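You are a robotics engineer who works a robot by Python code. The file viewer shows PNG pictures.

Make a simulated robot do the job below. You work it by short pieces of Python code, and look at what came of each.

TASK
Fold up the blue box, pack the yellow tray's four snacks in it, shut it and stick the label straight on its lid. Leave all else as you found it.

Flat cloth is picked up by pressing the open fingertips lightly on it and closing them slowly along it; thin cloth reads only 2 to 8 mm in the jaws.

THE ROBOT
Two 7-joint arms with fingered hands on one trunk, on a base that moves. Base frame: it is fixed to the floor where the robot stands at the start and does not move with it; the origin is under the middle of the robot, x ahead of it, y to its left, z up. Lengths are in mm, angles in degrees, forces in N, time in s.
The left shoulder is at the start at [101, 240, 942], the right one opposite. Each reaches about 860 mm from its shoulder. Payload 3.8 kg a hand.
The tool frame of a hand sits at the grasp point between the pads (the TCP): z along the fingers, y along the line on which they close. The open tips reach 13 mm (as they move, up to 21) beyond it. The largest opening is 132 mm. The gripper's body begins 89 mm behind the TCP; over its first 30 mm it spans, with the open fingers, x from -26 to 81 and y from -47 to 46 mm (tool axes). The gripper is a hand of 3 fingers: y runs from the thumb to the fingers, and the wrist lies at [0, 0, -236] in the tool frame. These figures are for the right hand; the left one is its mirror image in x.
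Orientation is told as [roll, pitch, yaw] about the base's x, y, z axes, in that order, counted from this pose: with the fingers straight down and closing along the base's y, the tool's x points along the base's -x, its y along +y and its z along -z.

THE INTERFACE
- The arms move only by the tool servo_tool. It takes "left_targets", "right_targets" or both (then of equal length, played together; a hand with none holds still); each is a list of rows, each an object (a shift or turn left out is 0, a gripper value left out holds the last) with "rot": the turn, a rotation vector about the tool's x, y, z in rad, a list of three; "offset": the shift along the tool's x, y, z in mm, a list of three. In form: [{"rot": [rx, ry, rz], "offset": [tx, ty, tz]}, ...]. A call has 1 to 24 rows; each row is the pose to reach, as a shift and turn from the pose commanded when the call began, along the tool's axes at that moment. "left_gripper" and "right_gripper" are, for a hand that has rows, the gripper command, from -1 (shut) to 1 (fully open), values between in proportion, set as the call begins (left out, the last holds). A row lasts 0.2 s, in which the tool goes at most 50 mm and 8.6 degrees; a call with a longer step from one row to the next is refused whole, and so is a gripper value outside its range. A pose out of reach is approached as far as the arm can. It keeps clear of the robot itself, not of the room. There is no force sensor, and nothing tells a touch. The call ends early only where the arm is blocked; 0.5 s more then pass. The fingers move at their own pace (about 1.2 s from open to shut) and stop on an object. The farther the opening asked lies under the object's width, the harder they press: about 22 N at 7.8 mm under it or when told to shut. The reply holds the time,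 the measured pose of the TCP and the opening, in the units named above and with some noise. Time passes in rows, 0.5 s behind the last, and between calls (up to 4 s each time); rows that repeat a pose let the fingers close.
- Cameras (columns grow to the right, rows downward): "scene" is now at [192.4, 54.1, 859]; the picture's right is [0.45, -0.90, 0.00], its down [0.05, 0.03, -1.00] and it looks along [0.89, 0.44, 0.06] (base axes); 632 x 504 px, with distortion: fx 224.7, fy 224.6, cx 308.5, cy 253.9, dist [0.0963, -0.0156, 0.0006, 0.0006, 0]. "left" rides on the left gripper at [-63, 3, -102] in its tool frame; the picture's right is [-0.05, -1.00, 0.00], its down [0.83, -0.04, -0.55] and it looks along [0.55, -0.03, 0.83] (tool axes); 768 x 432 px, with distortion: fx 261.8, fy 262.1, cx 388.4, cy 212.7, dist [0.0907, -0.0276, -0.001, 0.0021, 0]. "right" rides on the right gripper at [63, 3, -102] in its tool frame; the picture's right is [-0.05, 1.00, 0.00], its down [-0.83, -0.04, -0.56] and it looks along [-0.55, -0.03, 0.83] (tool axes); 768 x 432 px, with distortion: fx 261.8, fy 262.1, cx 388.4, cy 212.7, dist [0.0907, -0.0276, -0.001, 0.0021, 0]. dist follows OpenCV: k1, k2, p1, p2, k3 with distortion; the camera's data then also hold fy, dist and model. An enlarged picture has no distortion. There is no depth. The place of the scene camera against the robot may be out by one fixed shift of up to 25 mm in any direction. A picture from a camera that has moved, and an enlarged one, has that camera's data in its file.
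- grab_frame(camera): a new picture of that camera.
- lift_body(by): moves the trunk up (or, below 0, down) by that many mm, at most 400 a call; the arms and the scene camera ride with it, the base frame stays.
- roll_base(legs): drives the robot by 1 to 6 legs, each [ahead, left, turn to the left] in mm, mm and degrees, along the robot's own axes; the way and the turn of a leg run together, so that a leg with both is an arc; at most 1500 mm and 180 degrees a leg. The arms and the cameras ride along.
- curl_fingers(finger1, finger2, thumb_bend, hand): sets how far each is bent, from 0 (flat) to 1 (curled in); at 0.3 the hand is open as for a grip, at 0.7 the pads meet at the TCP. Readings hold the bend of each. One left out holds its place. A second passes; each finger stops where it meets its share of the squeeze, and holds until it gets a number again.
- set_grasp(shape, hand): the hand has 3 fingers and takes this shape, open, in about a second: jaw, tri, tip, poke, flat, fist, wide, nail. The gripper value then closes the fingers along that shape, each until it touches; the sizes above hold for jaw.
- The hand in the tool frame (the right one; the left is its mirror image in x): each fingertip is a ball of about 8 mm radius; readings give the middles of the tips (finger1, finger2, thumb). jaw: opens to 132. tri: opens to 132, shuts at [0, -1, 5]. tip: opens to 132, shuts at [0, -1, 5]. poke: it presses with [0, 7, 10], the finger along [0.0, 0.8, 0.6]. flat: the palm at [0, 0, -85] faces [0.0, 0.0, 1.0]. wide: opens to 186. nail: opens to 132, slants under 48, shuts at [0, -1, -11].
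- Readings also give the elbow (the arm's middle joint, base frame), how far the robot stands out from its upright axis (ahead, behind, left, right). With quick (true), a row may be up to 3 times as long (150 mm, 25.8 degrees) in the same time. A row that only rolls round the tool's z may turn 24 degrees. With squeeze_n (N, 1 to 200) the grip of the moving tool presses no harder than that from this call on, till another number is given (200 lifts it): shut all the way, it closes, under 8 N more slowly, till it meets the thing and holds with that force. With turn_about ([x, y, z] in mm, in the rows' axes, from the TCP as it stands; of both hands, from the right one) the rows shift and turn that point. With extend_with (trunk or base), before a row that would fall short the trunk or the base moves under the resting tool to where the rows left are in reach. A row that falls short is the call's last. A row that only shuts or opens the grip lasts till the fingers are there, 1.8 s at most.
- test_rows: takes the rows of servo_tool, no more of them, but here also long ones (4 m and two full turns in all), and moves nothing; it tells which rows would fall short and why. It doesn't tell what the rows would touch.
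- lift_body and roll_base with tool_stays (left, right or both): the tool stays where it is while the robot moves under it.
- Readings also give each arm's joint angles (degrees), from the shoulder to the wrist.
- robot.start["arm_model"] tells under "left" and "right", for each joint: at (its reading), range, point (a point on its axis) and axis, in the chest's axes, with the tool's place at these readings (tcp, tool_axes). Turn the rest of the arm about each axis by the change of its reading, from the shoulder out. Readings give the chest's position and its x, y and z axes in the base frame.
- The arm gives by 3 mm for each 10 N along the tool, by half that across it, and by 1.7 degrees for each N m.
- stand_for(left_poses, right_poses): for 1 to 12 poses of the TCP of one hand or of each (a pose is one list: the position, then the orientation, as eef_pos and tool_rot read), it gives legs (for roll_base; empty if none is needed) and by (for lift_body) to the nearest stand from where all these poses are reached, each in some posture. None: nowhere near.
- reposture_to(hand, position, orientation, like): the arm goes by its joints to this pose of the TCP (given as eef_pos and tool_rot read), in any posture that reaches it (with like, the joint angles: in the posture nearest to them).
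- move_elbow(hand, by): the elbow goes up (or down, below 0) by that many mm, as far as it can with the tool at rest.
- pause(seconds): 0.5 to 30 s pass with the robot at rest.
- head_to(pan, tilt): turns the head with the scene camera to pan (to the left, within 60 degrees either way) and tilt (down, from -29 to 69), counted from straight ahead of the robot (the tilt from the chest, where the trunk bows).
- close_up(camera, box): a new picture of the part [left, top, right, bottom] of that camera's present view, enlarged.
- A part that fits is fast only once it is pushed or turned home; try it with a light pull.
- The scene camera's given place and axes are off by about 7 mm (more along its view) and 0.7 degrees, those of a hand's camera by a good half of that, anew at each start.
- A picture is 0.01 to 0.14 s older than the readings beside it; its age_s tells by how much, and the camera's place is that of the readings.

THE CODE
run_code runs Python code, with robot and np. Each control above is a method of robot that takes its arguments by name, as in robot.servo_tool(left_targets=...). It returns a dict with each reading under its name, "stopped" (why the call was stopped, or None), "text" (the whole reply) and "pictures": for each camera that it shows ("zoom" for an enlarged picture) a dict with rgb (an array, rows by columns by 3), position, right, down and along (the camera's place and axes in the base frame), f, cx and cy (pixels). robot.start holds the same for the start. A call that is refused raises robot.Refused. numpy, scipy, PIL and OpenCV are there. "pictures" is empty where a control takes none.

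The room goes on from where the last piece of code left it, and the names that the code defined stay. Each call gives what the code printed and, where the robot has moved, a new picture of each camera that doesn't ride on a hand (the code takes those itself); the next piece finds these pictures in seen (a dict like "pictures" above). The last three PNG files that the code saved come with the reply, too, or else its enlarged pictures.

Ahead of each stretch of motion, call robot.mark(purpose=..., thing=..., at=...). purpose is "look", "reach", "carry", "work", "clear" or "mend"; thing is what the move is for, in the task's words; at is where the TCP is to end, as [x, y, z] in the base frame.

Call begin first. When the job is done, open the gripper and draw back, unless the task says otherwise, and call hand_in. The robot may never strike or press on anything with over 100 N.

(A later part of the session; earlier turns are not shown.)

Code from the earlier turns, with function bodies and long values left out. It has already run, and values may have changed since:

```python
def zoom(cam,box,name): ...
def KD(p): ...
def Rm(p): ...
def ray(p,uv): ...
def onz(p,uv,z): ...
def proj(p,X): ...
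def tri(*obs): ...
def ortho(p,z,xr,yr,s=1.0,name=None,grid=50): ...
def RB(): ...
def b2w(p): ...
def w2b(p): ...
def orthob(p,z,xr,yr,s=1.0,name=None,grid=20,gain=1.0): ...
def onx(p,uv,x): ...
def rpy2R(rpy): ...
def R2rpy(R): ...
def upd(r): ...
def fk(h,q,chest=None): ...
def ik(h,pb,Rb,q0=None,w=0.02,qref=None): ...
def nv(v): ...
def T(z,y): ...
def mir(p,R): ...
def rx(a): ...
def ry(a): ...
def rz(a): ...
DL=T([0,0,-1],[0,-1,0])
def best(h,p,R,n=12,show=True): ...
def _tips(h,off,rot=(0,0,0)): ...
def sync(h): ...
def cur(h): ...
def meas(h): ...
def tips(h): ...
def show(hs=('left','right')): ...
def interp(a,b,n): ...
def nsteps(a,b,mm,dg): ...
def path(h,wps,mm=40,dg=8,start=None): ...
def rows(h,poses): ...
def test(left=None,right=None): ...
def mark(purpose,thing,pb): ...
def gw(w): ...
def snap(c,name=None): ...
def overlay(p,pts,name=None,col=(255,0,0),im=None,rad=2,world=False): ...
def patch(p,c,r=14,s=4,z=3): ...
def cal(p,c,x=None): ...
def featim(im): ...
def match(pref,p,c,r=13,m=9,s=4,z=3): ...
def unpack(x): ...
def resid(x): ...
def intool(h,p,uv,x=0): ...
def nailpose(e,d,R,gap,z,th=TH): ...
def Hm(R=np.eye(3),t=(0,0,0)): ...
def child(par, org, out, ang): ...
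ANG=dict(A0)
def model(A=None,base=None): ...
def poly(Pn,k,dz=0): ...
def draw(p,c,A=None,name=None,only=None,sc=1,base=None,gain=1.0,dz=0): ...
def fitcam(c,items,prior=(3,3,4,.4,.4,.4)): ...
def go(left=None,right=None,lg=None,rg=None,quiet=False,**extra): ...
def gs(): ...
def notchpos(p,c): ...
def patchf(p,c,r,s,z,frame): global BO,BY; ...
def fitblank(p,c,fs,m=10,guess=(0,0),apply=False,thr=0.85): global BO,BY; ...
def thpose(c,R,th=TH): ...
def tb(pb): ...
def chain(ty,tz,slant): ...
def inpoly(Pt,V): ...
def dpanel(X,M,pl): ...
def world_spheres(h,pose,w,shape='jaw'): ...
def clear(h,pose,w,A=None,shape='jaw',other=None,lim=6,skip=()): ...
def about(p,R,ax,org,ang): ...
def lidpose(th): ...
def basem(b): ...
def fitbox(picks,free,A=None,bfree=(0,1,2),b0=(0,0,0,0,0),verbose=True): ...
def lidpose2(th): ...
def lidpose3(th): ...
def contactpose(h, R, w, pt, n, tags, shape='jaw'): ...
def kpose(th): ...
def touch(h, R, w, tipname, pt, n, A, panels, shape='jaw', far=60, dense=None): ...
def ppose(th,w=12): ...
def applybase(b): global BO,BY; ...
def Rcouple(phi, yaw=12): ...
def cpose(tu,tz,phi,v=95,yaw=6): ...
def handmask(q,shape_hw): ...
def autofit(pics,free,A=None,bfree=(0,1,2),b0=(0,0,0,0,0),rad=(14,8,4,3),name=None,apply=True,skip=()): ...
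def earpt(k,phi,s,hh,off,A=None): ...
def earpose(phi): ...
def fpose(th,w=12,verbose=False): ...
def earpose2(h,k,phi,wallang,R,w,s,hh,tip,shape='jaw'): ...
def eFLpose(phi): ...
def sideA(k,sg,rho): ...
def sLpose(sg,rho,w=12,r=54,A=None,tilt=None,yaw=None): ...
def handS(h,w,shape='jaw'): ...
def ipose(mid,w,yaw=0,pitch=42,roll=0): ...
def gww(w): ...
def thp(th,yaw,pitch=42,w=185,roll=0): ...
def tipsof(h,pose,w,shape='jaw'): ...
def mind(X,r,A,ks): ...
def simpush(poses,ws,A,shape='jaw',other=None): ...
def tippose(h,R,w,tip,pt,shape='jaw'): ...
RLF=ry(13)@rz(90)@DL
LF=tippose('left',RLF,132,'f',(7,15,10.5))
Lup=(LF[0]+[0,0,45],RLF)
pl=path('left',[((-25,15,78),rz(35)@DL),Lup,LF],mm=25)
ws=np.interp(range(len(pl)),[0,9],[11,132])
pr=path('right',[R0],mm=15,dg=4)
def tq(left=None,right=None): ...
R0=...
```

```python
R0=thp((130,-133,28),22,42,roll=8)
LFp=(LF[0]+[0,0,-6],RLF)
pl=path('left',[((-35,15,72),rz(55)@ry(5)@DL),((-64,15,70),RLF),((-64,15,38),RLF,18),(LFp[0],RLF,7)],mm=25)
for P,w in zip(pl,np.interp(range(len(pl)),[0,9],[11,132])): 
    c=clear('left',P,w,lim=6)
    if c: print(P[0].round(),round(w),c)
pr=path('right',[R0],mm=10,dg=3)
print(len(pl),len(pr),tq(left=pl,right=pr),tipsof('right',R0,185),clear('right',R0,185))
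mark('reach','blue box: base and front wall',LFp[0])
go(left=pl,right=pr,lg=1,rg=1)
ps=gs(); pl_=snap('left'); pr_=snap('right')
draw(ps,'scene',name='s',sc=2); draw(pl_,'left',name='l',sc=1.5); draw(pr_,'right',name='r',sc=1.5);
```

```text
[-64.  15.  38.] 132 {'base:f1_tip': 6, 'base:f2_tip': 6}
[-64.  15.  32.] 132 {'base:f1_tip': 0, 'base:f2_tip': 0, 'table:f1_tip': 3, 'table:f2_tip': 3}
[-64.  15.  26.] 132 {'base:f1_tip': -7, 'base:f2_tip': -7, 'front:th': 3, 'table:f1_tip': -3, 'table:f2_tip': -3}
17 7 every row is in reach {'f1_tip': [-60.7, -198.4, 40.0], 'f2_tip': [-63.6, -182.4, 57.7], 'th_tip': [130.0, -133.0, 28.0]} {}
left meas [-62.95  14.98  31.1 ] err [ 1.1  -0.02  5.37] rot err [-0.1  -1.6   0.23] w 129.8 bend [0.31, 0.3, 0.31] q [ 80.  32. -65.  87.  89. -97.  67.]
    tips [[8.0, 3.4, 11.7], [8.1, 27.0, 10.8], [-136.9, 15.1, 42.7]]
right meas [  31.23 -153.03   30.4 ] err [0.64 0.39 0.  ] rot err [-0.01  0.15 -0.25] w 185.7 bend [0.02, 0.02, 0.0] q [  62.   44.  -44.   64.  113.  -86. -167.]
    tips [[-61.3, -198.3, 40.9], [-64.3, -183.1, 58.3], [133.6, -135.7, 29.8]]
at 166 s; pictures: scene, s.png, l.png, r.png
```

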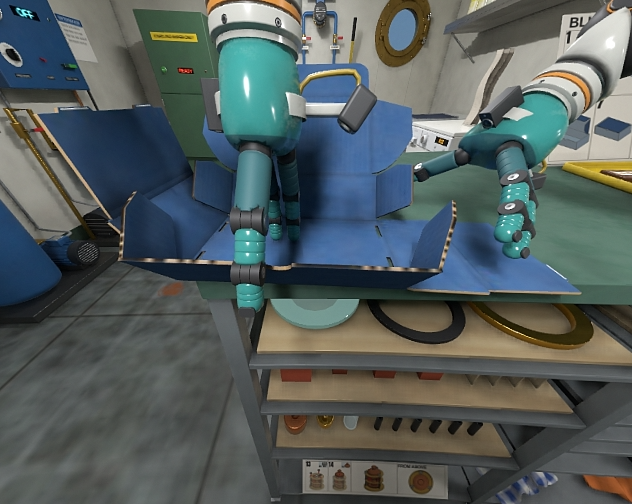

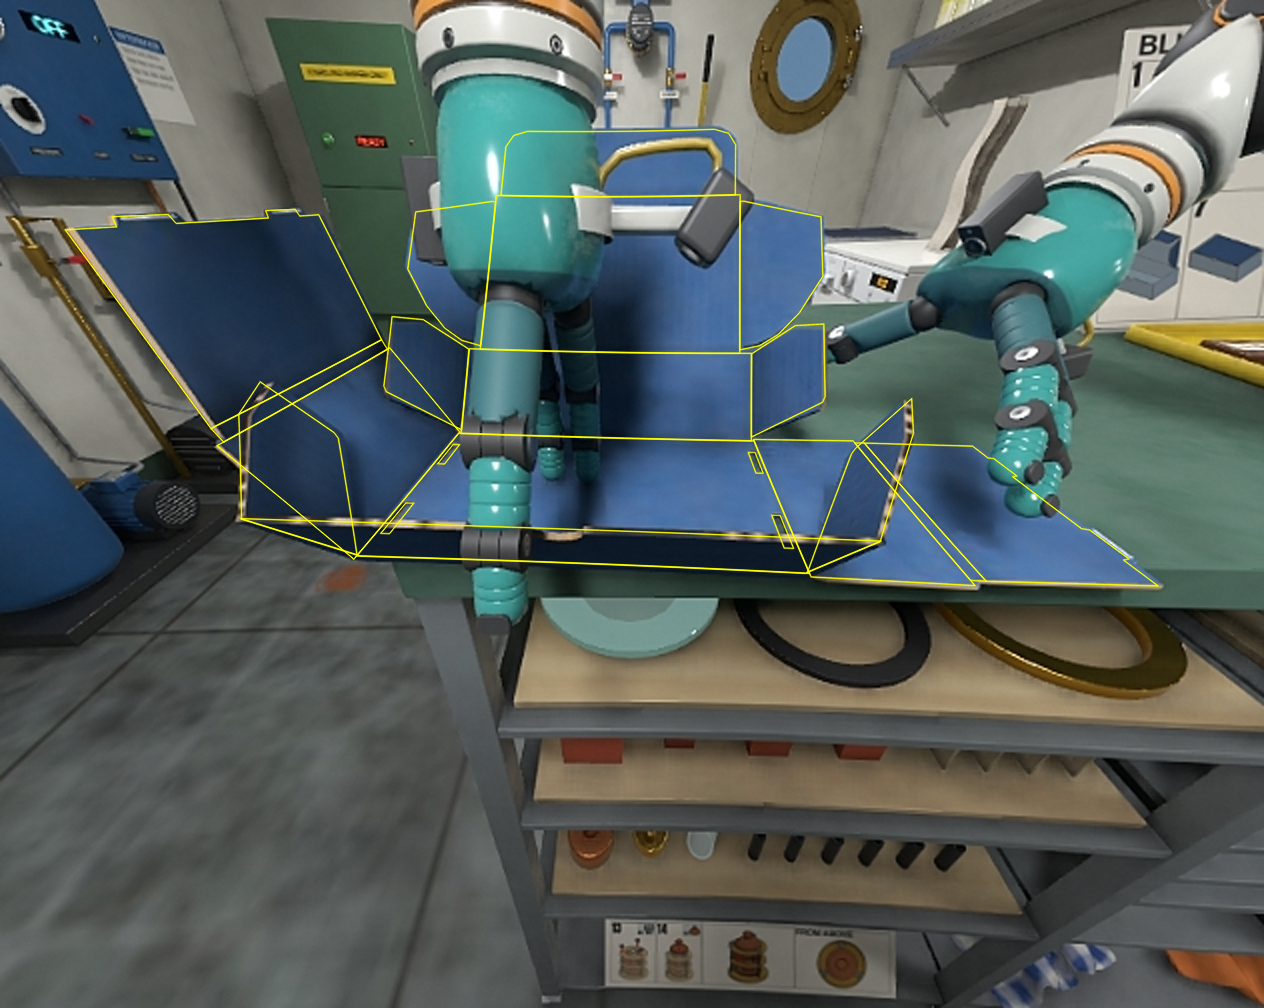

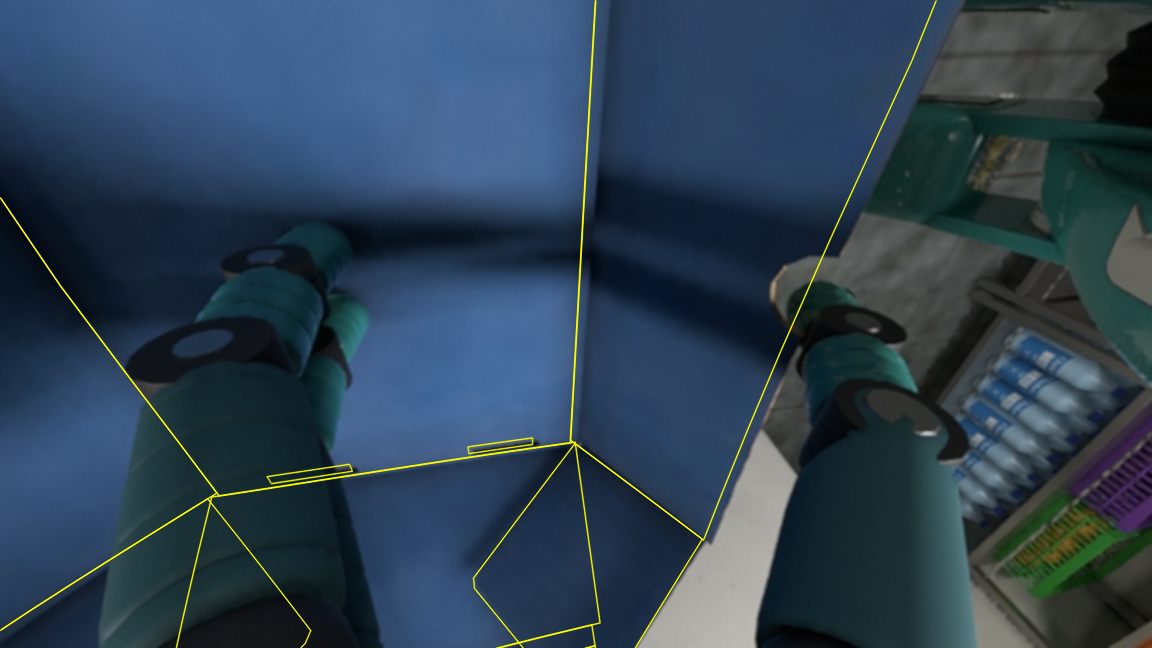

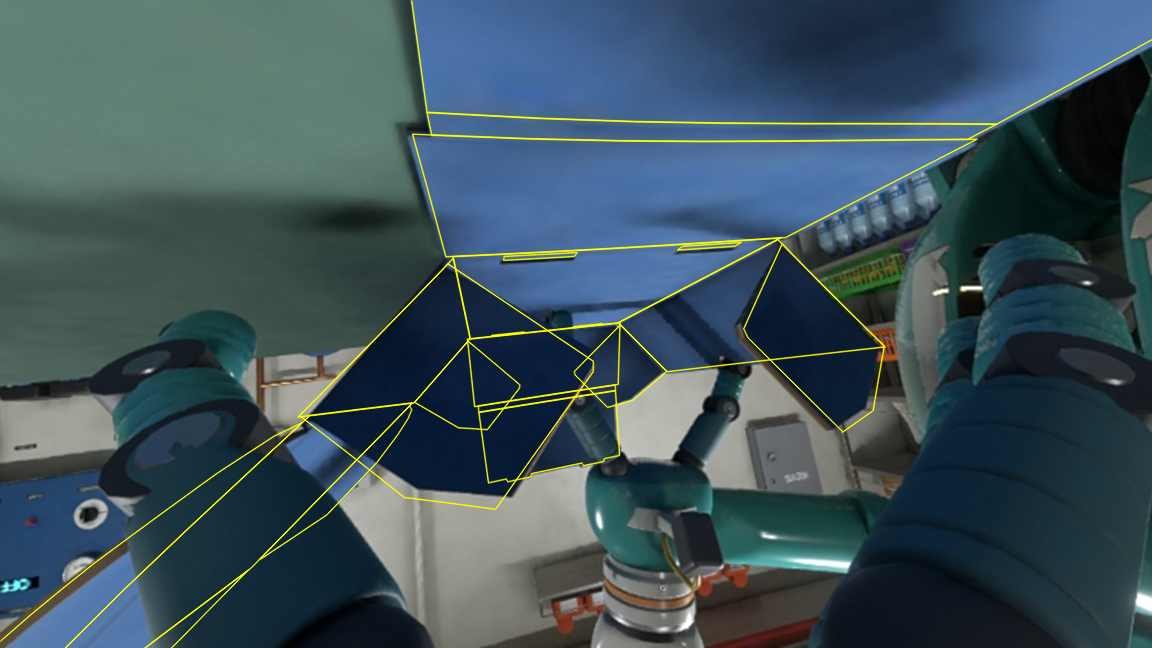

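```python
def thumb_at(B,rc,yaw,roll,pitch=42,w=185,depth=12,pen=0.,A=None):
    # pose with the thumb touching the back wall's right edge near radius rc
    A={**(A or {}),'back':B}; Pn=model(A); bb=np.radians(B); e=np.array([np.cos(bb),0,np.sin(bb)]); n=np.array([np.sin(bb),0,-np.cos(bb)])
    H=np.array([73.5,-113+depth,1.5]); rt=rc-8
    for it in range(3):
        for d in np.arange(40,0,-0.25):
            P=thp(H+e*rt+n*d,yaw,pitch,w,roll); X,r,tag=dense('right',P,w); m=np.char.startswith(tag,'th')
            dd=dpanel(X[m],*Pn['back'])-r[m]
            if dd.min()<=-pen: break
        c=X[m][dd.argmin()]; rt+=rc-(c-H)@e
    return P
def dense(h,P,w,shape='jaw'):
    X,r,tag=world_spheres(h,P,w,shape); Xs=[X];rs=[r];ts=[tag]
    same=np.array([a[:2]==b[:2] and a[0] in 'ft' for a,b in zip(tag[:-1],tag[1:])])
    for t in (1/3,2/3): Xs.append((X[:-1]*(1-t)+X[1:]*t)[same]); rs.append((r[:-1]*(1-t)+r[1:]*t)[same]); ts.append(tag[1:][same])
    return np.vstack(Xs),np.concatenate(rs),np.concatenate(ts)
oth=world_spheres('left',LFp,132,'jaw')
seq=[]
for B,rc,yaw,roll in [(40,58,22,8),(50,57,22,8),(60,56,22,8),(70,55,22,8),(80,54,22,8),(90,53,20,7),(90,53,14,5),(90,53,8,3),(90,53,4,1),(90,53,0,0)]:
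    P=thumb_at(B,rc,yaw,roll); seq.append(P); A={'back':max(B,45),'front':90}
    print(B,yaw,P[0].round(1),tipsof('right',P,185),clear('right',P,185,A,other=oth,lim=8,skip=('back',)))
for w in (175,165,155,150):
    P=thumb_at(90,53,0,0,w=w); print(w,P[0].round(1),tipsof('right',P,w),clear('right',P,w,{'back':90,'front':90},other=oth,lim=8,skip=('back',)))
```

```text
40 22 [  33.3 -121.4   19.6] {'f1_tip': [-58.0, -166.4, 29.2], 'f2_tip': [-60.9, -150.4, 46.9], 'th_tip': [132.7, -101.0, 17.2]} {'eBR:th': 3, 'eBR:th_tip': 7}
50 22 [  26.6 -121.4   27.1] {'f1_tip': [-64.7, -166.4, 36.8], 'f2_tip': [-67.6, -150.4, 54.4], 'th_tip': [126.0, -101.0, 24.7]} {'eBR:th': 1, 'eBR:th_tip': 2}
60 22 [  18.8 -121.4   33.3] {'f1_tip': [-72.5, -166.4, 42.9], 'f2_tip': [-75.4, -150.4, 60.6], 'th_tip': [118.2, -101.0, 30.9]} {'eBR:th': 1, 'eBR:th_tip': 2}
70 22 [  10.4 -121.4   37.8] {'f1_tip': [-80.9, -166.4, 47.5], 'f2_tip': [-83.8, -150.4, 65.1], 'th_tip': [109.8, -101.0, 35.4]} {'eBR:th': 1, 'eBR:th_tip': 2}
80 22 [   1.4 -121.4   40.9] {'f1_tip': [-89.9, -166.4, 50.5], 'f2_tip': [-92.7, -150.4, 68.1], 'th_tip': [100.8, -101.0, 38.5]} {'eBR:th': 1, 'eBR:th_tip': 1, 'dR:th': 7}
90 20 [  -7.6 -119.1   41.2] {'f1_tip': [-100.1, -162.0, 49.5], 'f2_tip': [-102.8, -146.0, 67.2], 'th_tip': [92.2, -101.0, 40.1]} {'eBR:th': 1, 'eBR:th_tip': 1, 'dR:th': 6}
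90 14 [  -6.5 -110.9   39. ] {'f1_tip': [-102.3, -146.2, 44.6], 'f2_tip': [-104.1, -130.2, 62.4], 'th_tip': [94.5, -101.0, 40.5]} {'eBR:th': 1, 'eBR:th_tip': 2, 'dR:th': 6}
90 8 [  -4.4 -102.7   34.7] {'f1_tip': [-102.9, -130.1, 37.7], 'f2_tip': [-103.8, -114.0, 55.5], 'th_tip': [97.0, -101.0, 38.8]} {'eBR:th': 0, 'eBR:th_tip': 3, 'dR:th': 7}
90 4 [ -2.5 -98.   32.5] {'f1_tip': [-102.1, -120.7, 32.9], 'f2_tip': [-102.8, -104.7, 50.7], 'th_tip': [98.8, -101.0, 39.2]} {'front:f2': 2, 'front:f2_tip': 5, 'eFR:f2': 2, 'eFR:f2_tip': 6, 'eBR:th': 0, 'eBR:th_tip': 4, 'dR:th': 7}
90 0 [  0.5 -92.1  29.4] {'f1_tip': [-100.3, -109.0, 28.5], 'f2_tip': [-100.3, -93.0, 46.4], 'th_tip': [101.2, -101.0, 37.4]} {'front:f1': 5, 'front:f1_tip': 6, 'front:f2': -5, 'front:f2_tip': 3, 'eFR:f1': 5, 'eFR:f1_tip': 6, 'eFR:f2': -6, 'eFR:f2_tip': 7, 'eBR:th': 0, 'eBR:th_tip': 5, 'dR:th': 8}
175 [  1.7 -95.2  33.2] {'f1_tip': [-94.1, -109.0, 29.5], 'f2_tip': [-94.1, -93.0, 47.3], 'th_tip': [97.5, -101.0, 38.4]} {'front:f1': 3, 'front:f1_tip': 3, 'front:f2': -8, 'front:f2_tip': -1, 'eFR:f1': 3, 'eFR:f1_tip': 3, 'eFR:f2': -7, 'eFR:f2_tip': 2, 'eBR:th': 0, 'eBR:th_tip': 3, 'dR:th': 6}
165 [  3.7 -99.1  35.8] {'f1_tip': [-87.1, -109.0, 28.6], 'f2_tip': [-87.1, -93.0, 46.4], 'th_tip': [94.5, -101.0, 37.5]} {'front:f1': 1, 'front:f1_tip': 0, 'front:f2': -9, 'front:f2_tip': -5, 'eFR:f1': 1, 'eFR:f1_tip': 0, 'eFR:f2': -10, 'eFR:f2_tip': -2, 'eBR:th': 0, 'eBR:th_tip': 3, 'dR:th': 7}
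155 [   4.7 -101.4   39.2] {'f1_tip': [-81.1, -109.0, 29.9], 'f2_tip': [-81.1, -93.0, 47.7], 'th_tip': [90.5, -101.0, 38.8]} {'front:f1': 2, 'front:f1_tip': -4, 'front:f2': -9, 'front:f2_tip': -9, 'eFR:f1': 0, 'eFR:f1_tip': -3, 'eFR:f2': -10, 'eFR:f2_tip': -5, 'eBR:th': 0, 'eBR:th_tip': 2, 'dR:th': 6}
150 [   5.5 -102.5   39.9] {'f1_tip': [-77.8, -109.0, 29.6], 'f2_tip': [-77.8, -93.0, 47.5], 'th_tip': [88.8, -101.0, 38.6]} {'front:f1': 2, 'front:f1_tip': -6, 'front:f2': -10, 'front:f2_tip': -9, 'eFR:f1': 0, 'eFR:f1_tip': -6, 'eFR:f2': -10, 'eFR:f2_tip': -6, 'eBR:th': 0, 'eBR:th_tip': 2, 'dR:th': 6}
at 166 s; pictures: none, as the robot has not moved
```

```python
corr=np.array([-3,2,-1.5])
H0=(seq[0][0]+corr+[0,0,3],seq[0][1])
print(clear('right',H0,185),tipsof('right',H0,185))
mark('reach','blue box: back wall',H0[0])
go(left=path('left',[(LFp[0]+[0,0,-2.5],RLF)]),right=path('right',[H0],mm=14))
mark('work','blue box: fold the front wall up',cur('left')[0])
r=upd(robot.curl_fingers(hand='left',thumb_bend=0.57)); print(r['stopped']); show()
ps=gs(); pl_=snap('left'); pr_=snap('right')
a,b=autofit([(ps,'scene'),(pr_,'right')],['front','back','lid','eFR','eBR','sL'],A={'front':82},apply=False)
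draw(ps,'scene',a,name='s',sc=2,base=basem(b)); draw(pl_,'left',a,name='l',sc=1.5,base=basem(b)); draw(pr_,'right',a,name='r',sc=1.5,base=basem(b));
```

```text
{'back:th': 0, 'back:th_tip': 3, 'eBR:th': 0, 'eBR:th_tip': 4} {'f1_tip': [-61.0, -164.4, 30.7], 'f2_tip': [-63.9, -148.4, 48.4], 'th_tip': [129.7, -99.0, 18.7]}
left meas [-64.67  15.3   30.4 ] err [-0.62  0.3   7.17] rot err [-0.1  -1.9   0.23] w 130.4 bend [0.3, 0.3, 0.31] q [ 80.  33. -65.  88.  89. -97.  67.]
    tips [[7.5, 3.6, 11.2], [6.5, 27.3, 10.5], [-138.7, 15.4, 41.7]]
right meas [  30.68 -118.63   21.8 ] err [0.42 0.79 0.69] rot err [ 0.    0.08 -0.22] w 185.7 bend [0.02, 0.02, 0.0] q [  62.   40.  -45.   63.  111.  -84. -165.]
    tips [[-61.9, -163.9, 32.2], [-64.9, -148.7, 49.6], [133.1, -101.2, 21.3]]
None
left meas [-64.48  14.93  30.4 ] err [-0.43 -0.07  7.17] rot err [ 0.1  -1.8   0.23] w 104.4 bend [0.29, 0.3, 0.35] q [ 80.  32. -65.  87.  89. -97.  67.]
    tips [[8.0, 3.6, 10.4], [6.6, 27.1, 10.4], [-108.6, 14.6, 28.4]]
right meas [  31.58 -118.52   22.6 ] err [1.31 0.9  1.49] rot err [ 0.    0.08 -0.22] w 185.7 bend [0.02, 0.02, 0.0] q [  62.   40.  -45.   63.  111.  -84. -165.]
    tips [[-61.0, -163.8, 33.0], [-64.0, -148.6, 50.4], [134.0, -101.1, 22.1]]
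{'front': 69.7, 'back': 47.2, 'lid': -6.3, 'eFR': 68.9, 'eBR': 66.3, 'sL': 55.7} base [1.41 0.09 0.2  0.   0.  ] n 325 median res 0.58
at 169 s; pictures: scene, s.png, l.png, r.png
```

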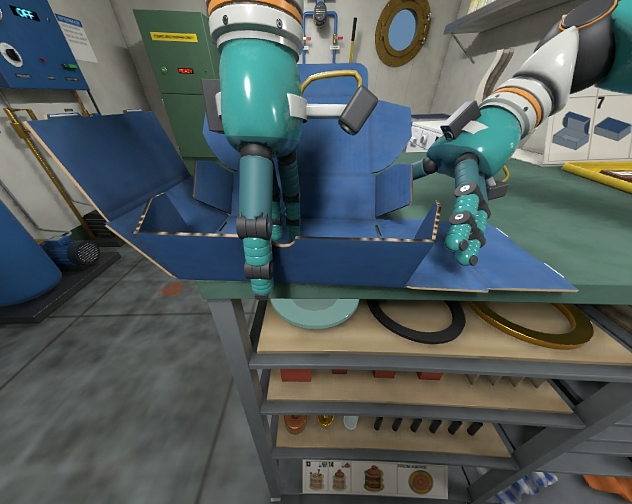

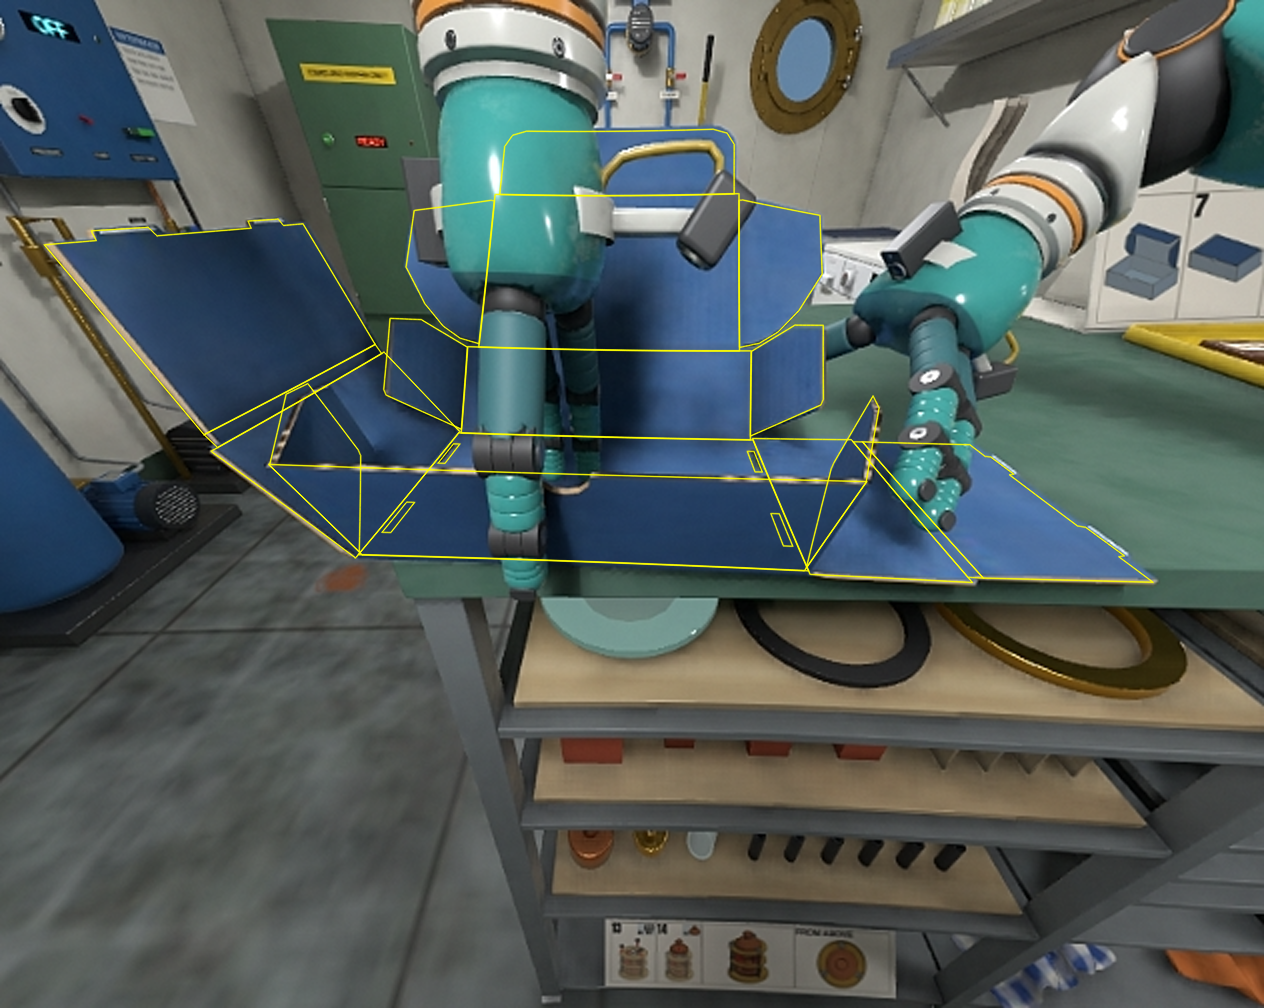

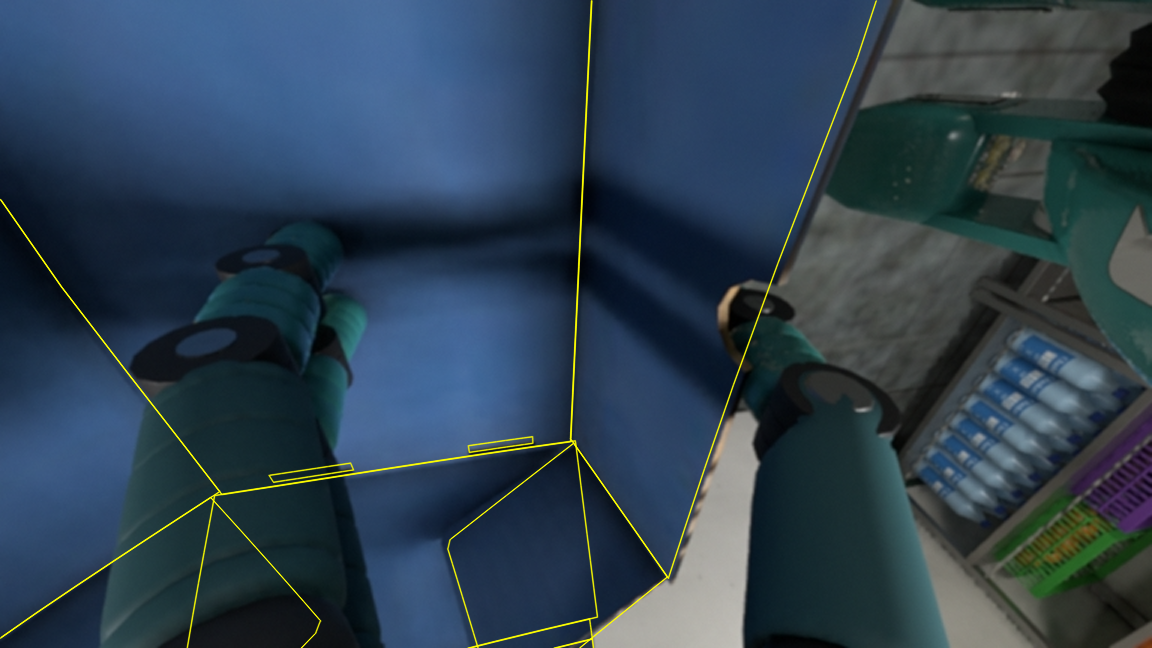

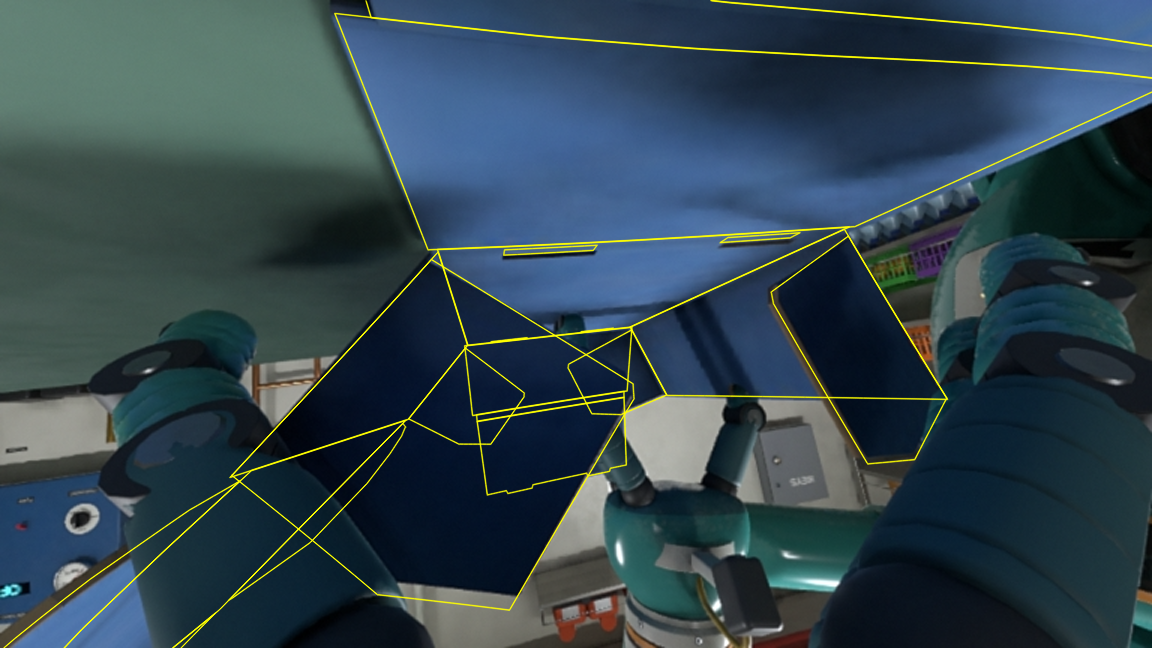

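```python
print(r['text'])
applybase(b); ANG.update(a)
r2=robot.grab_frame(camera='left'); print(r2['text'][:1500])
z1=zoom('scene',[70,140,260,300],'z1'); z2=zoom('left',[200,230,500,432],'z2')
```

```text
t: 169.4
left_eef_pos: [573.0, 621.5, 909.5]
left_tool_rot: [-11.2, 0.1, -103.1]
left_grip_width: 104.4
left_shape: fingers
left_bend: [0.29, 0.3, 0.35]
left_fingertips: [[-11.7, 74.9, 5.5], [11.8, 73.7, 5.8], [-0.2, -42.9, 10.5]]
left_joint angles: [80.4, 32.4, -65.4, 87.4, 88.9, -97.3, 66.8]
left_elbow: [532.8, 893.7, 1131.5]
right_eef_pos: [635.7, 469.5, 901.7]
right_tool_rot: [8.9, -47.4, 86.5]
right_grip_width: 185.7
right_shape: wide
right_bend: [0.02, 0.02, 0.0]
right_fingertips: [[11.9, 102.1, -12.6], [-11.4, 102.5, -12.9], [0.6, -102.6, -16.0]]
right_joint angles: [62.3, 40.1, -44.7, 63.0, 111.0, -84.0, -165.4]
right_elbow: [369.1, 229.2, 1066.8]
trunk travel left (down, up): [-480.0, 1.0]
robot x, y, heading: [149.4, 654.9, -10.0]
stands out: [624.0, 280.0, 371.0, 454.0]
chest position: [133.5, 656.7, 1183.0]
chest axes: [[0.9774, -0.171, -0.1245], [0.1723, 0.985, -0.0001], [0.1227, -0.0214, 0.9922]]
head pan, tilt: [0.0, 34.9]
box in table frame [-105.16  227.06    0.  ] -2.9
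taken
at 169 s; pictures: z1.png, z2.png
```

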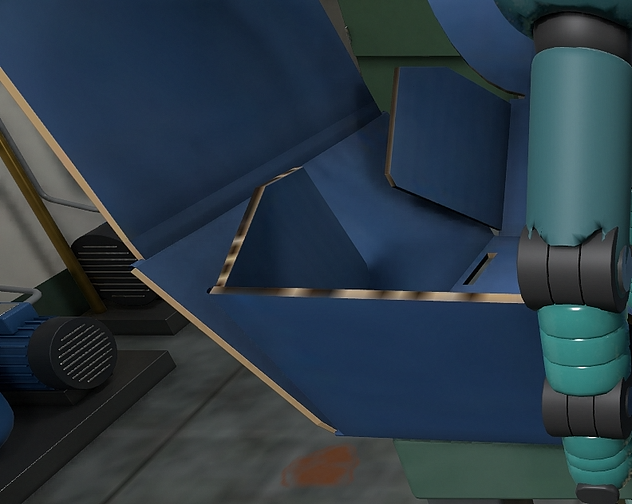

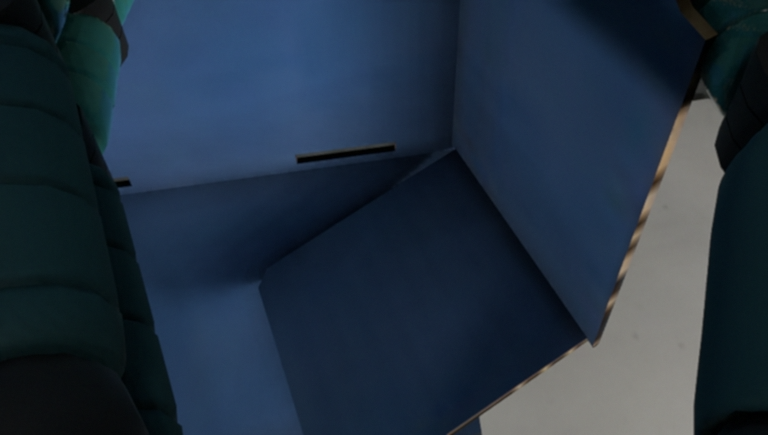

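```python
for nm,z,c in(('z1',z1,'scene'),('z2',z2,'left')):
    q=cal(z,c)
    for e in (60,65,70,75,80):
        Pn=model({'eFL':e,'eBL':e}); print(nm,e,proj(q,b2w(poly(Pn,'eFL'))).round().astype(int).tolist(), proj(q,b2w(poly(Pn,'eBL'))).round().astype(int).tolist() if nm=='z1' else '')
```

```text
z1 60 [[343, 425], [313, 283], [308, 274], [229, 174], [208, 189], [213, 290]] [[499, 231], [366, 183], [362, 175], [375, 68], [429, 66], [511, 103]]
z1 65 [[343, 425], [329, 278], [325, 269], [250, 169], [223, 185], [213, 290]] [[499, 231], [375, 181], [371, 172], [384, 64], [434, 64], [511, 103]]
z1 70 [[343, 425], [345, 274], [342, 265], [270, 164], [238, 181], [213, 290]] [[499, 231], [385, 179], [381, 170], [394, 61], [441, 62], [511, 103]]
z1 75 [[343, 425], [362, 271], [359, 262], [290, 161], [253, 179], [213, 290]] [[499, 231], [396, 178], [393, 169], [405, 59], [448, 61], [511, 103]]
z1 80 [[343, 425], [378, 269], [375, 259], [309, 158], [267, 177], [213, 290]] [[499, 231], [408, 177], [405, 168], [417, 58], [455, 60], [511, 103]]
z2 60 [[451, 146], [291, 293], [289, 305], [349, 471], [444, 457], [588, 336]] 
z2 65 [[451, 146], [280, 289], [278, 302], [337, 471], [438, 456], [588, 336]] 
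z2 70 [[451, 146], [271, 283], [268, 296], [326, 470], [433, 455], [588, 336]] 
z2 75 [[451, 146], [262, 276], [259, 289], [317, 467], [429, 453], [588, 336]] 
z2 80 [[451, 146], [255, 268], [251, 281], [309, 461], [426, 449], [588, 336]]
at 169 s; pictures: none, as the robot has not moved
```

```python
ANG.update(eFL=77)
go(left=[cur('left')],squeeze_n=10,quiet=True); show(['left'])
r=upd(robot.curl_fingers(hand='left',thumb_bend=0.57)); print(r['stopped']); show(['left'])
ps=gs(); pl_=snap('left'); pr_=snap('right')
a,b=autofit([(ps,'scene'),(pr_,'right')],['front','back','lid','eFR','eBR','sL'],A={'front':85,'eFL':86},apply=False)
draw(ps,'scene',a,name='s',sc=2,base=basem(b)); draw(pl_,'left',a,name='l',sc=1.5,base=basem(b)); draw(pr_,'right',a,name='r',sc=1.5,base=basem(b));
```

```text
left meas [-66.05  15.12  30.3 ] err [-0.65 -0.02  7.07] rot err [ 0.2  -1.8   0.23] w 97.2 bend [0.27, 0.29, 0.37] q [ 80.  32. -65.  87.  89. -97.  67.]
    tips [[8.0, 3.0, 11.3], [7.1, 27.5, 11.0], [-101.7, 14.8, 27.0]]
None
left meas [-65.83  15.07  30.2 ] err [-0.43 -0.07  6.97] rot err [ 0.3  -1.9   0.23] w 101.5 bend [0.26, 0.3, 0.37] q [ 80.  32. -66.  87.  89. -97.  67.]
    tips [[10.5, 3.4, 11.4], [5.5, 27.5, 10.8], [-104.4, 14.6, 29.0]]
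{'front': 71.1, 'back': 47.2, 'lid': -6.3, 'eFR': 68.9, 'eBR': 66.3, 'sL': 55.5} base [ 0.16 -0.05  0.01  0.    0.  ] n 324 median res 0.57
at 171 s; pictures: scene, s.png, l.png, r.png
```

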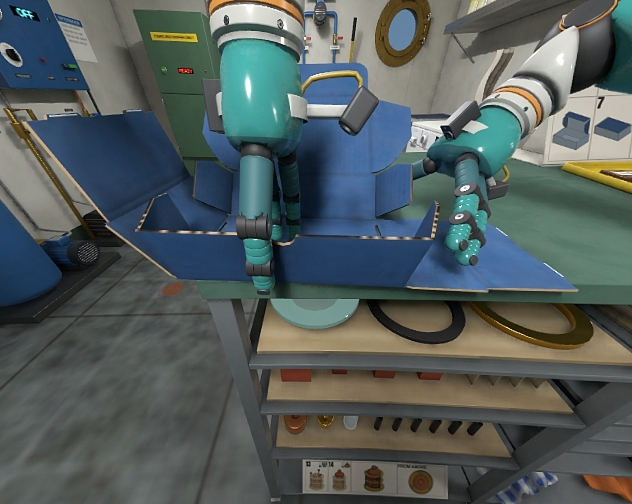

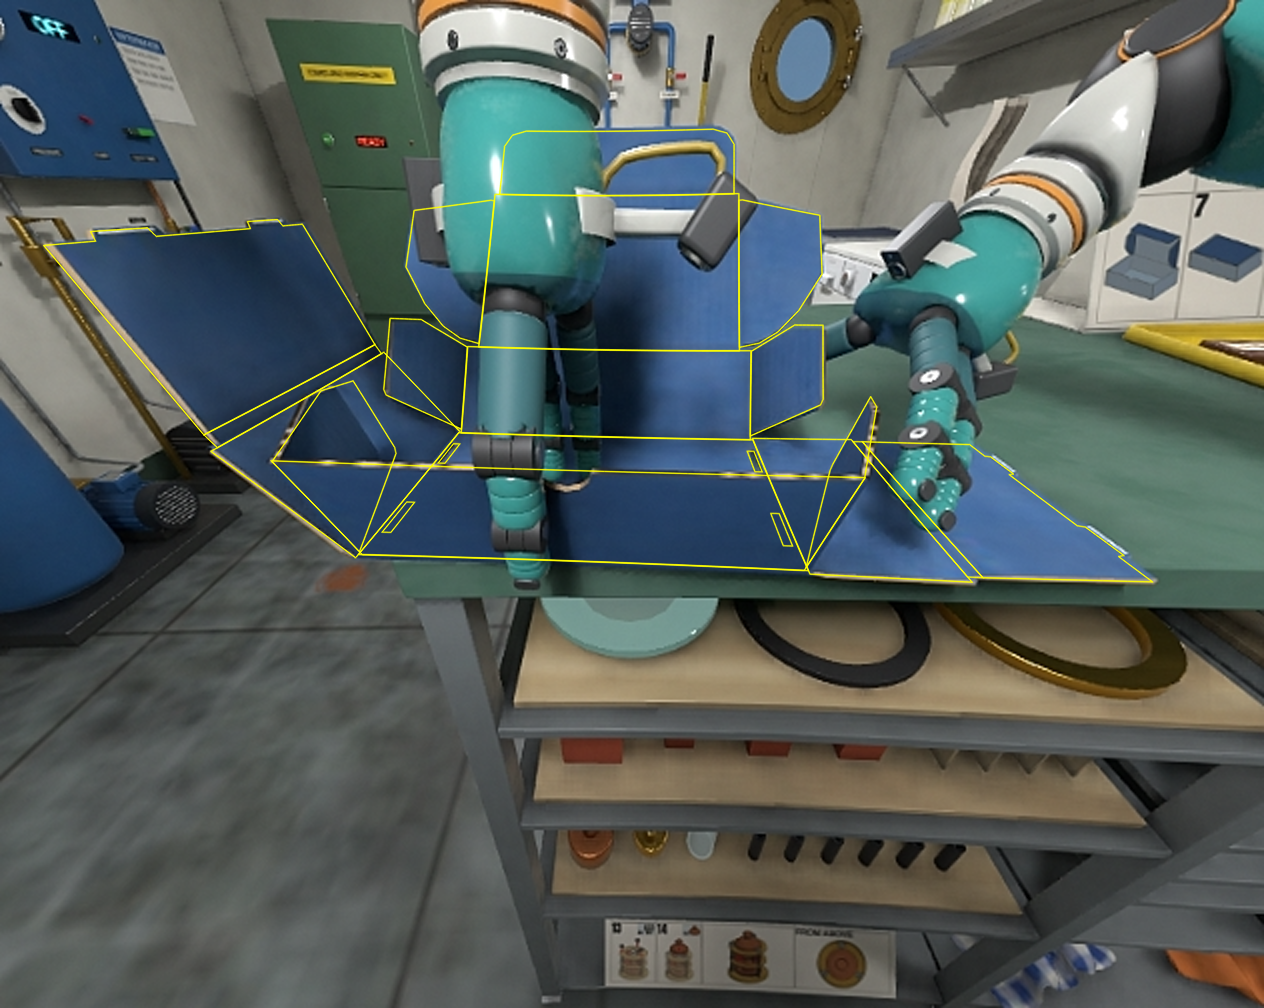

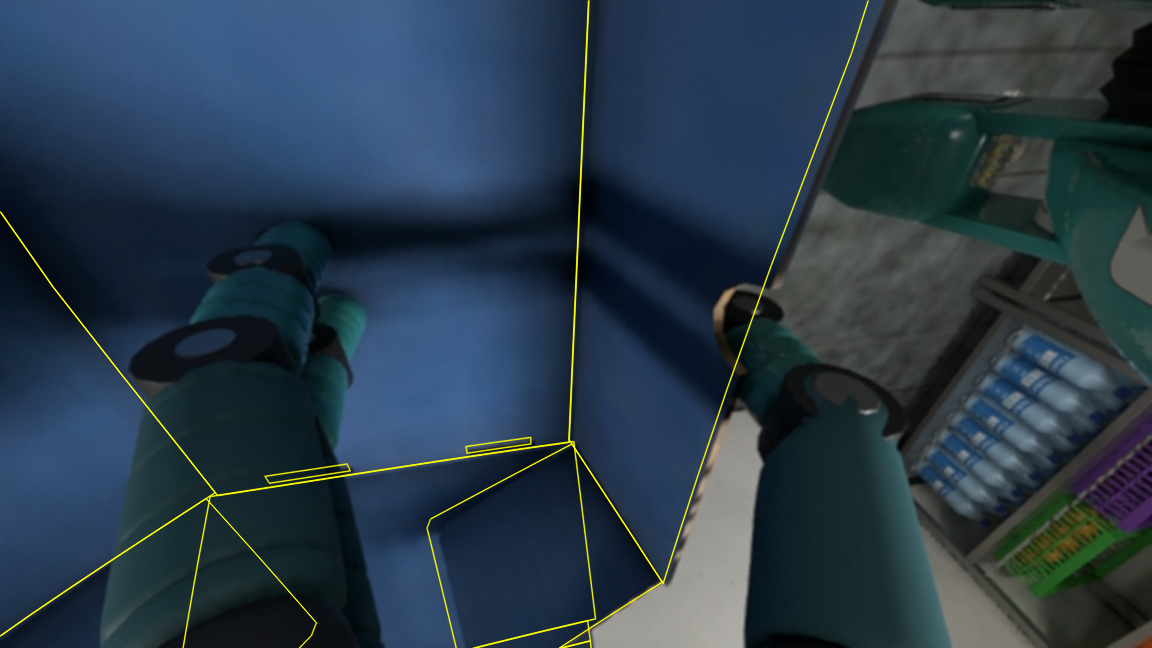

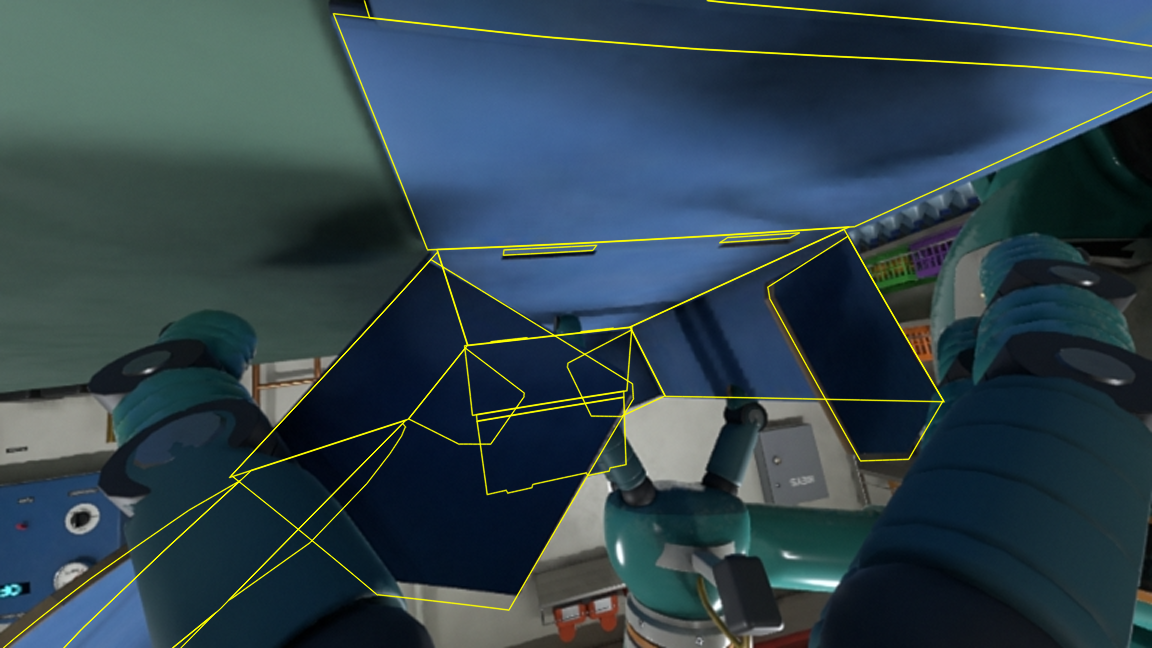

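```python
applybase(b); ANG.update({k:v for k,v in a.items() if k!='eFL'})
p0,R0_=cur('left'); piv=np.array([8,15,4.])
def rot_about(P,Rw,piv): return (piv+Rw@(P[0]-piv),Rw@P[1])
pl=[rot_about((p0,R0_),ry(t),piv) for t in (2,4,6,8)]
print(pl[-1][0],tq(left=pl))
mark('work','blue box: fold the front wall up',pl[-1][0])
go(left=pl,squeeze_n=200)
ps=gs(); pl_=snap('left'); pr_=snap('right')
a,b=autofit([(ps,'scene'),(pr_,'right')],['front','back','lid','eFR','eBR','sL'],A={'front':80,'eFL':82},apply=False)
draw(ps,'scene',a,name='s',sc=2,base=basem(b)); draw(pl_,'left',a,name='l',sc=1.5,base=basem(b));
```

```text
box in table frame [-105.  227.    0.] -2.9
[-62.17  15.2   33.28] every row is in reach
left meas [-61.25  14.18  41.1 ] err [ 0.91 -1.02  7.82] rot err [ 0.33 -2.    0.22] w 107.4 bend [0.26, 0.3, 0.38] q [  82.   29.  -64.   77.   95. -102.   61.]
    tips [[11.8, 2.6, 12.0], [6.8, 26.7, 12.0], [-105.8, 14.1, 49.0]]
{'front': 72.7, 'back': 47.5, 'lid': -6.9, 'eFR': 68.4, 'eBR': 66.4, 'sL': 55.3} base [ 0.07  0.23 -0.05  0.    0.  ] n 341 median res 0.68
at 173 s; pictures: scene, right.png, s.png, l.png
```

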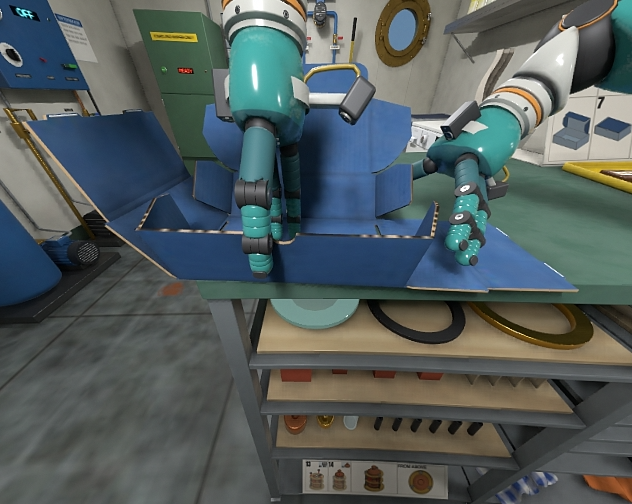

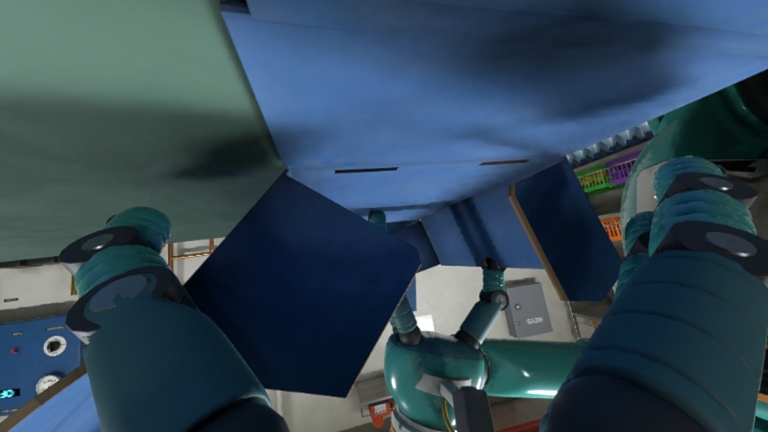

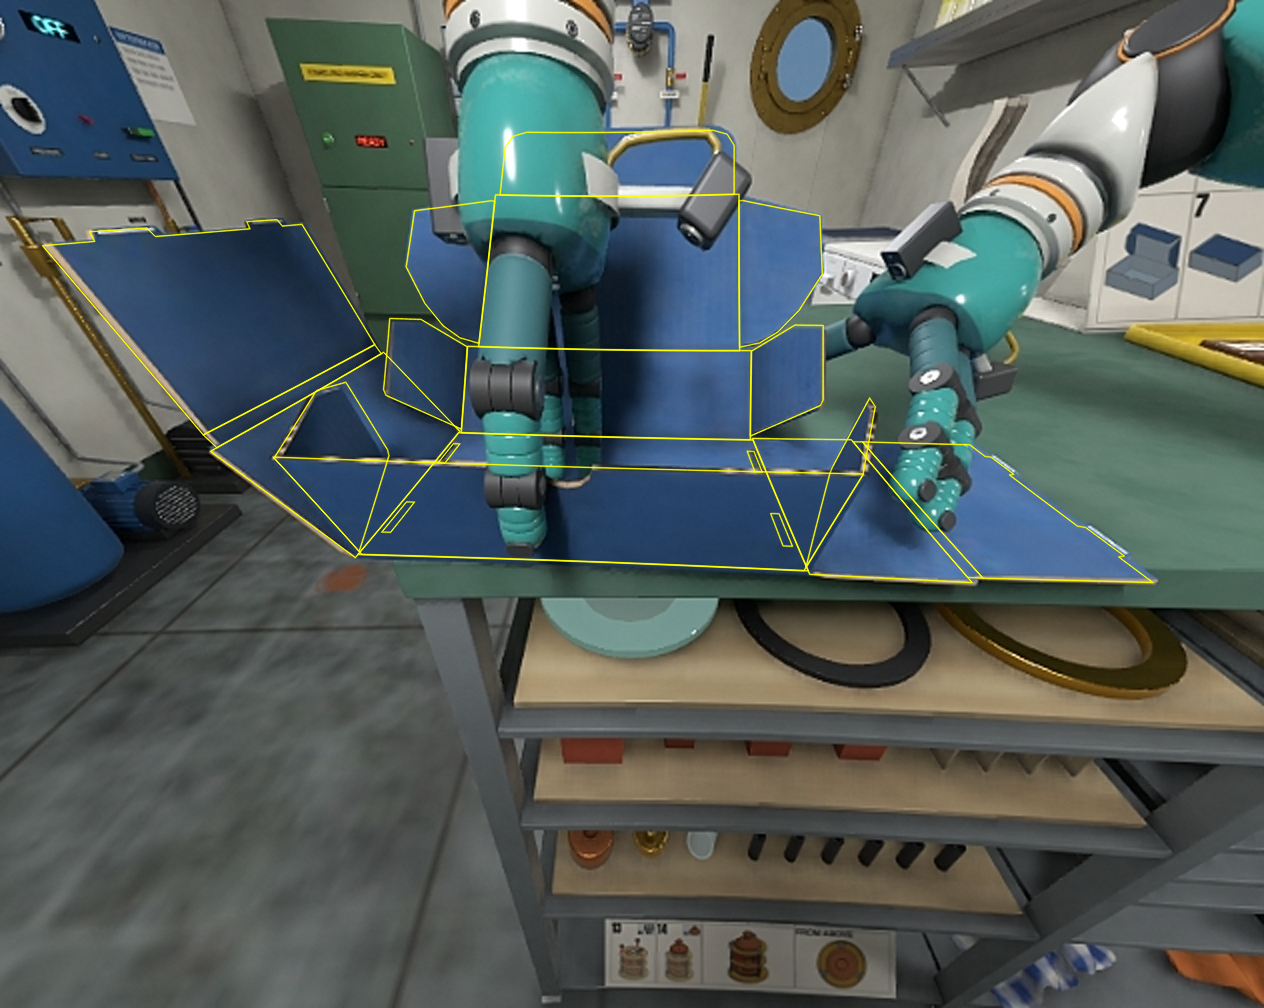

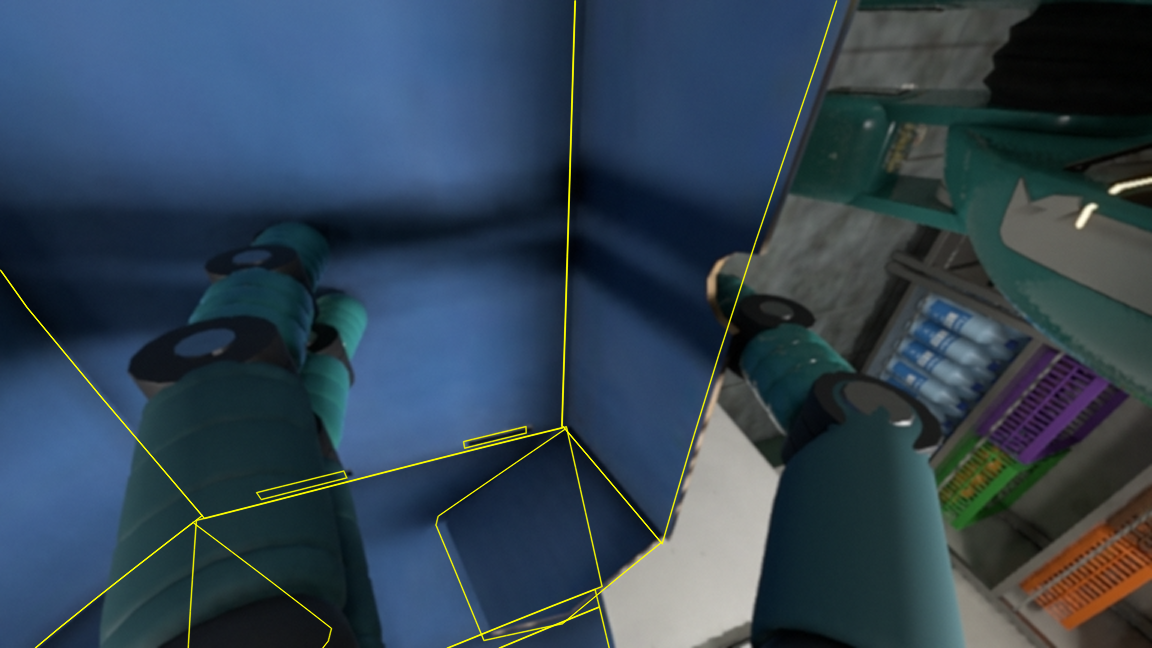

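```python
applybase(b); ANG.update({k:v for k,v in a.items() if k!='eFL'})
r=upd(robot.curl_fingers(hand='left',thumb_bend=0.6)); print(r['stopped']); show(['left'])
ps=gs(); pl_=snap('left'); pr_=snap('right')
a,b=autofit([(ps,'scene'),(pr_,'right')],['front','back','lid','eFR','eBR','sL'],A={'front':80,'eFL':82},apply=False)
draw(ps,'scene',a,name='s',sc=2,base=basem(b)); draw(pl_,'left',a,name='l',sc=1.5,base=basem(b)); z1=zoom('scene',[70,140,260,300],'z1')
```

```text
box in table frame [-104.92  227.23    0.  ] -3.0
None
left meas [-61.63  13.83  41.1 ] err [ 0.62 -1.08  7.82] rot err [ 0.33 -2.    0.22] w 89.9 bend [0.26, 0.29, 0.58] q [  82.   29.  -64.   77.   95. -102.   62.]
    tips [[11.4, 2.3, 12.0], [7.4, 25.7, 11.8], [-87.2, 13.5, 46.1]]
{'front': 87.7, 'back': 47.4, 'lid': -6.8, 'eFR': 66.9, 'eBR': 67.1, 'sL': 55.4} base [-0.29 -0.81  0.21  0.    0.  ] n 324 median res 0.67
at 174 s; pictures: scene, s.png, l.png, z1.png
```

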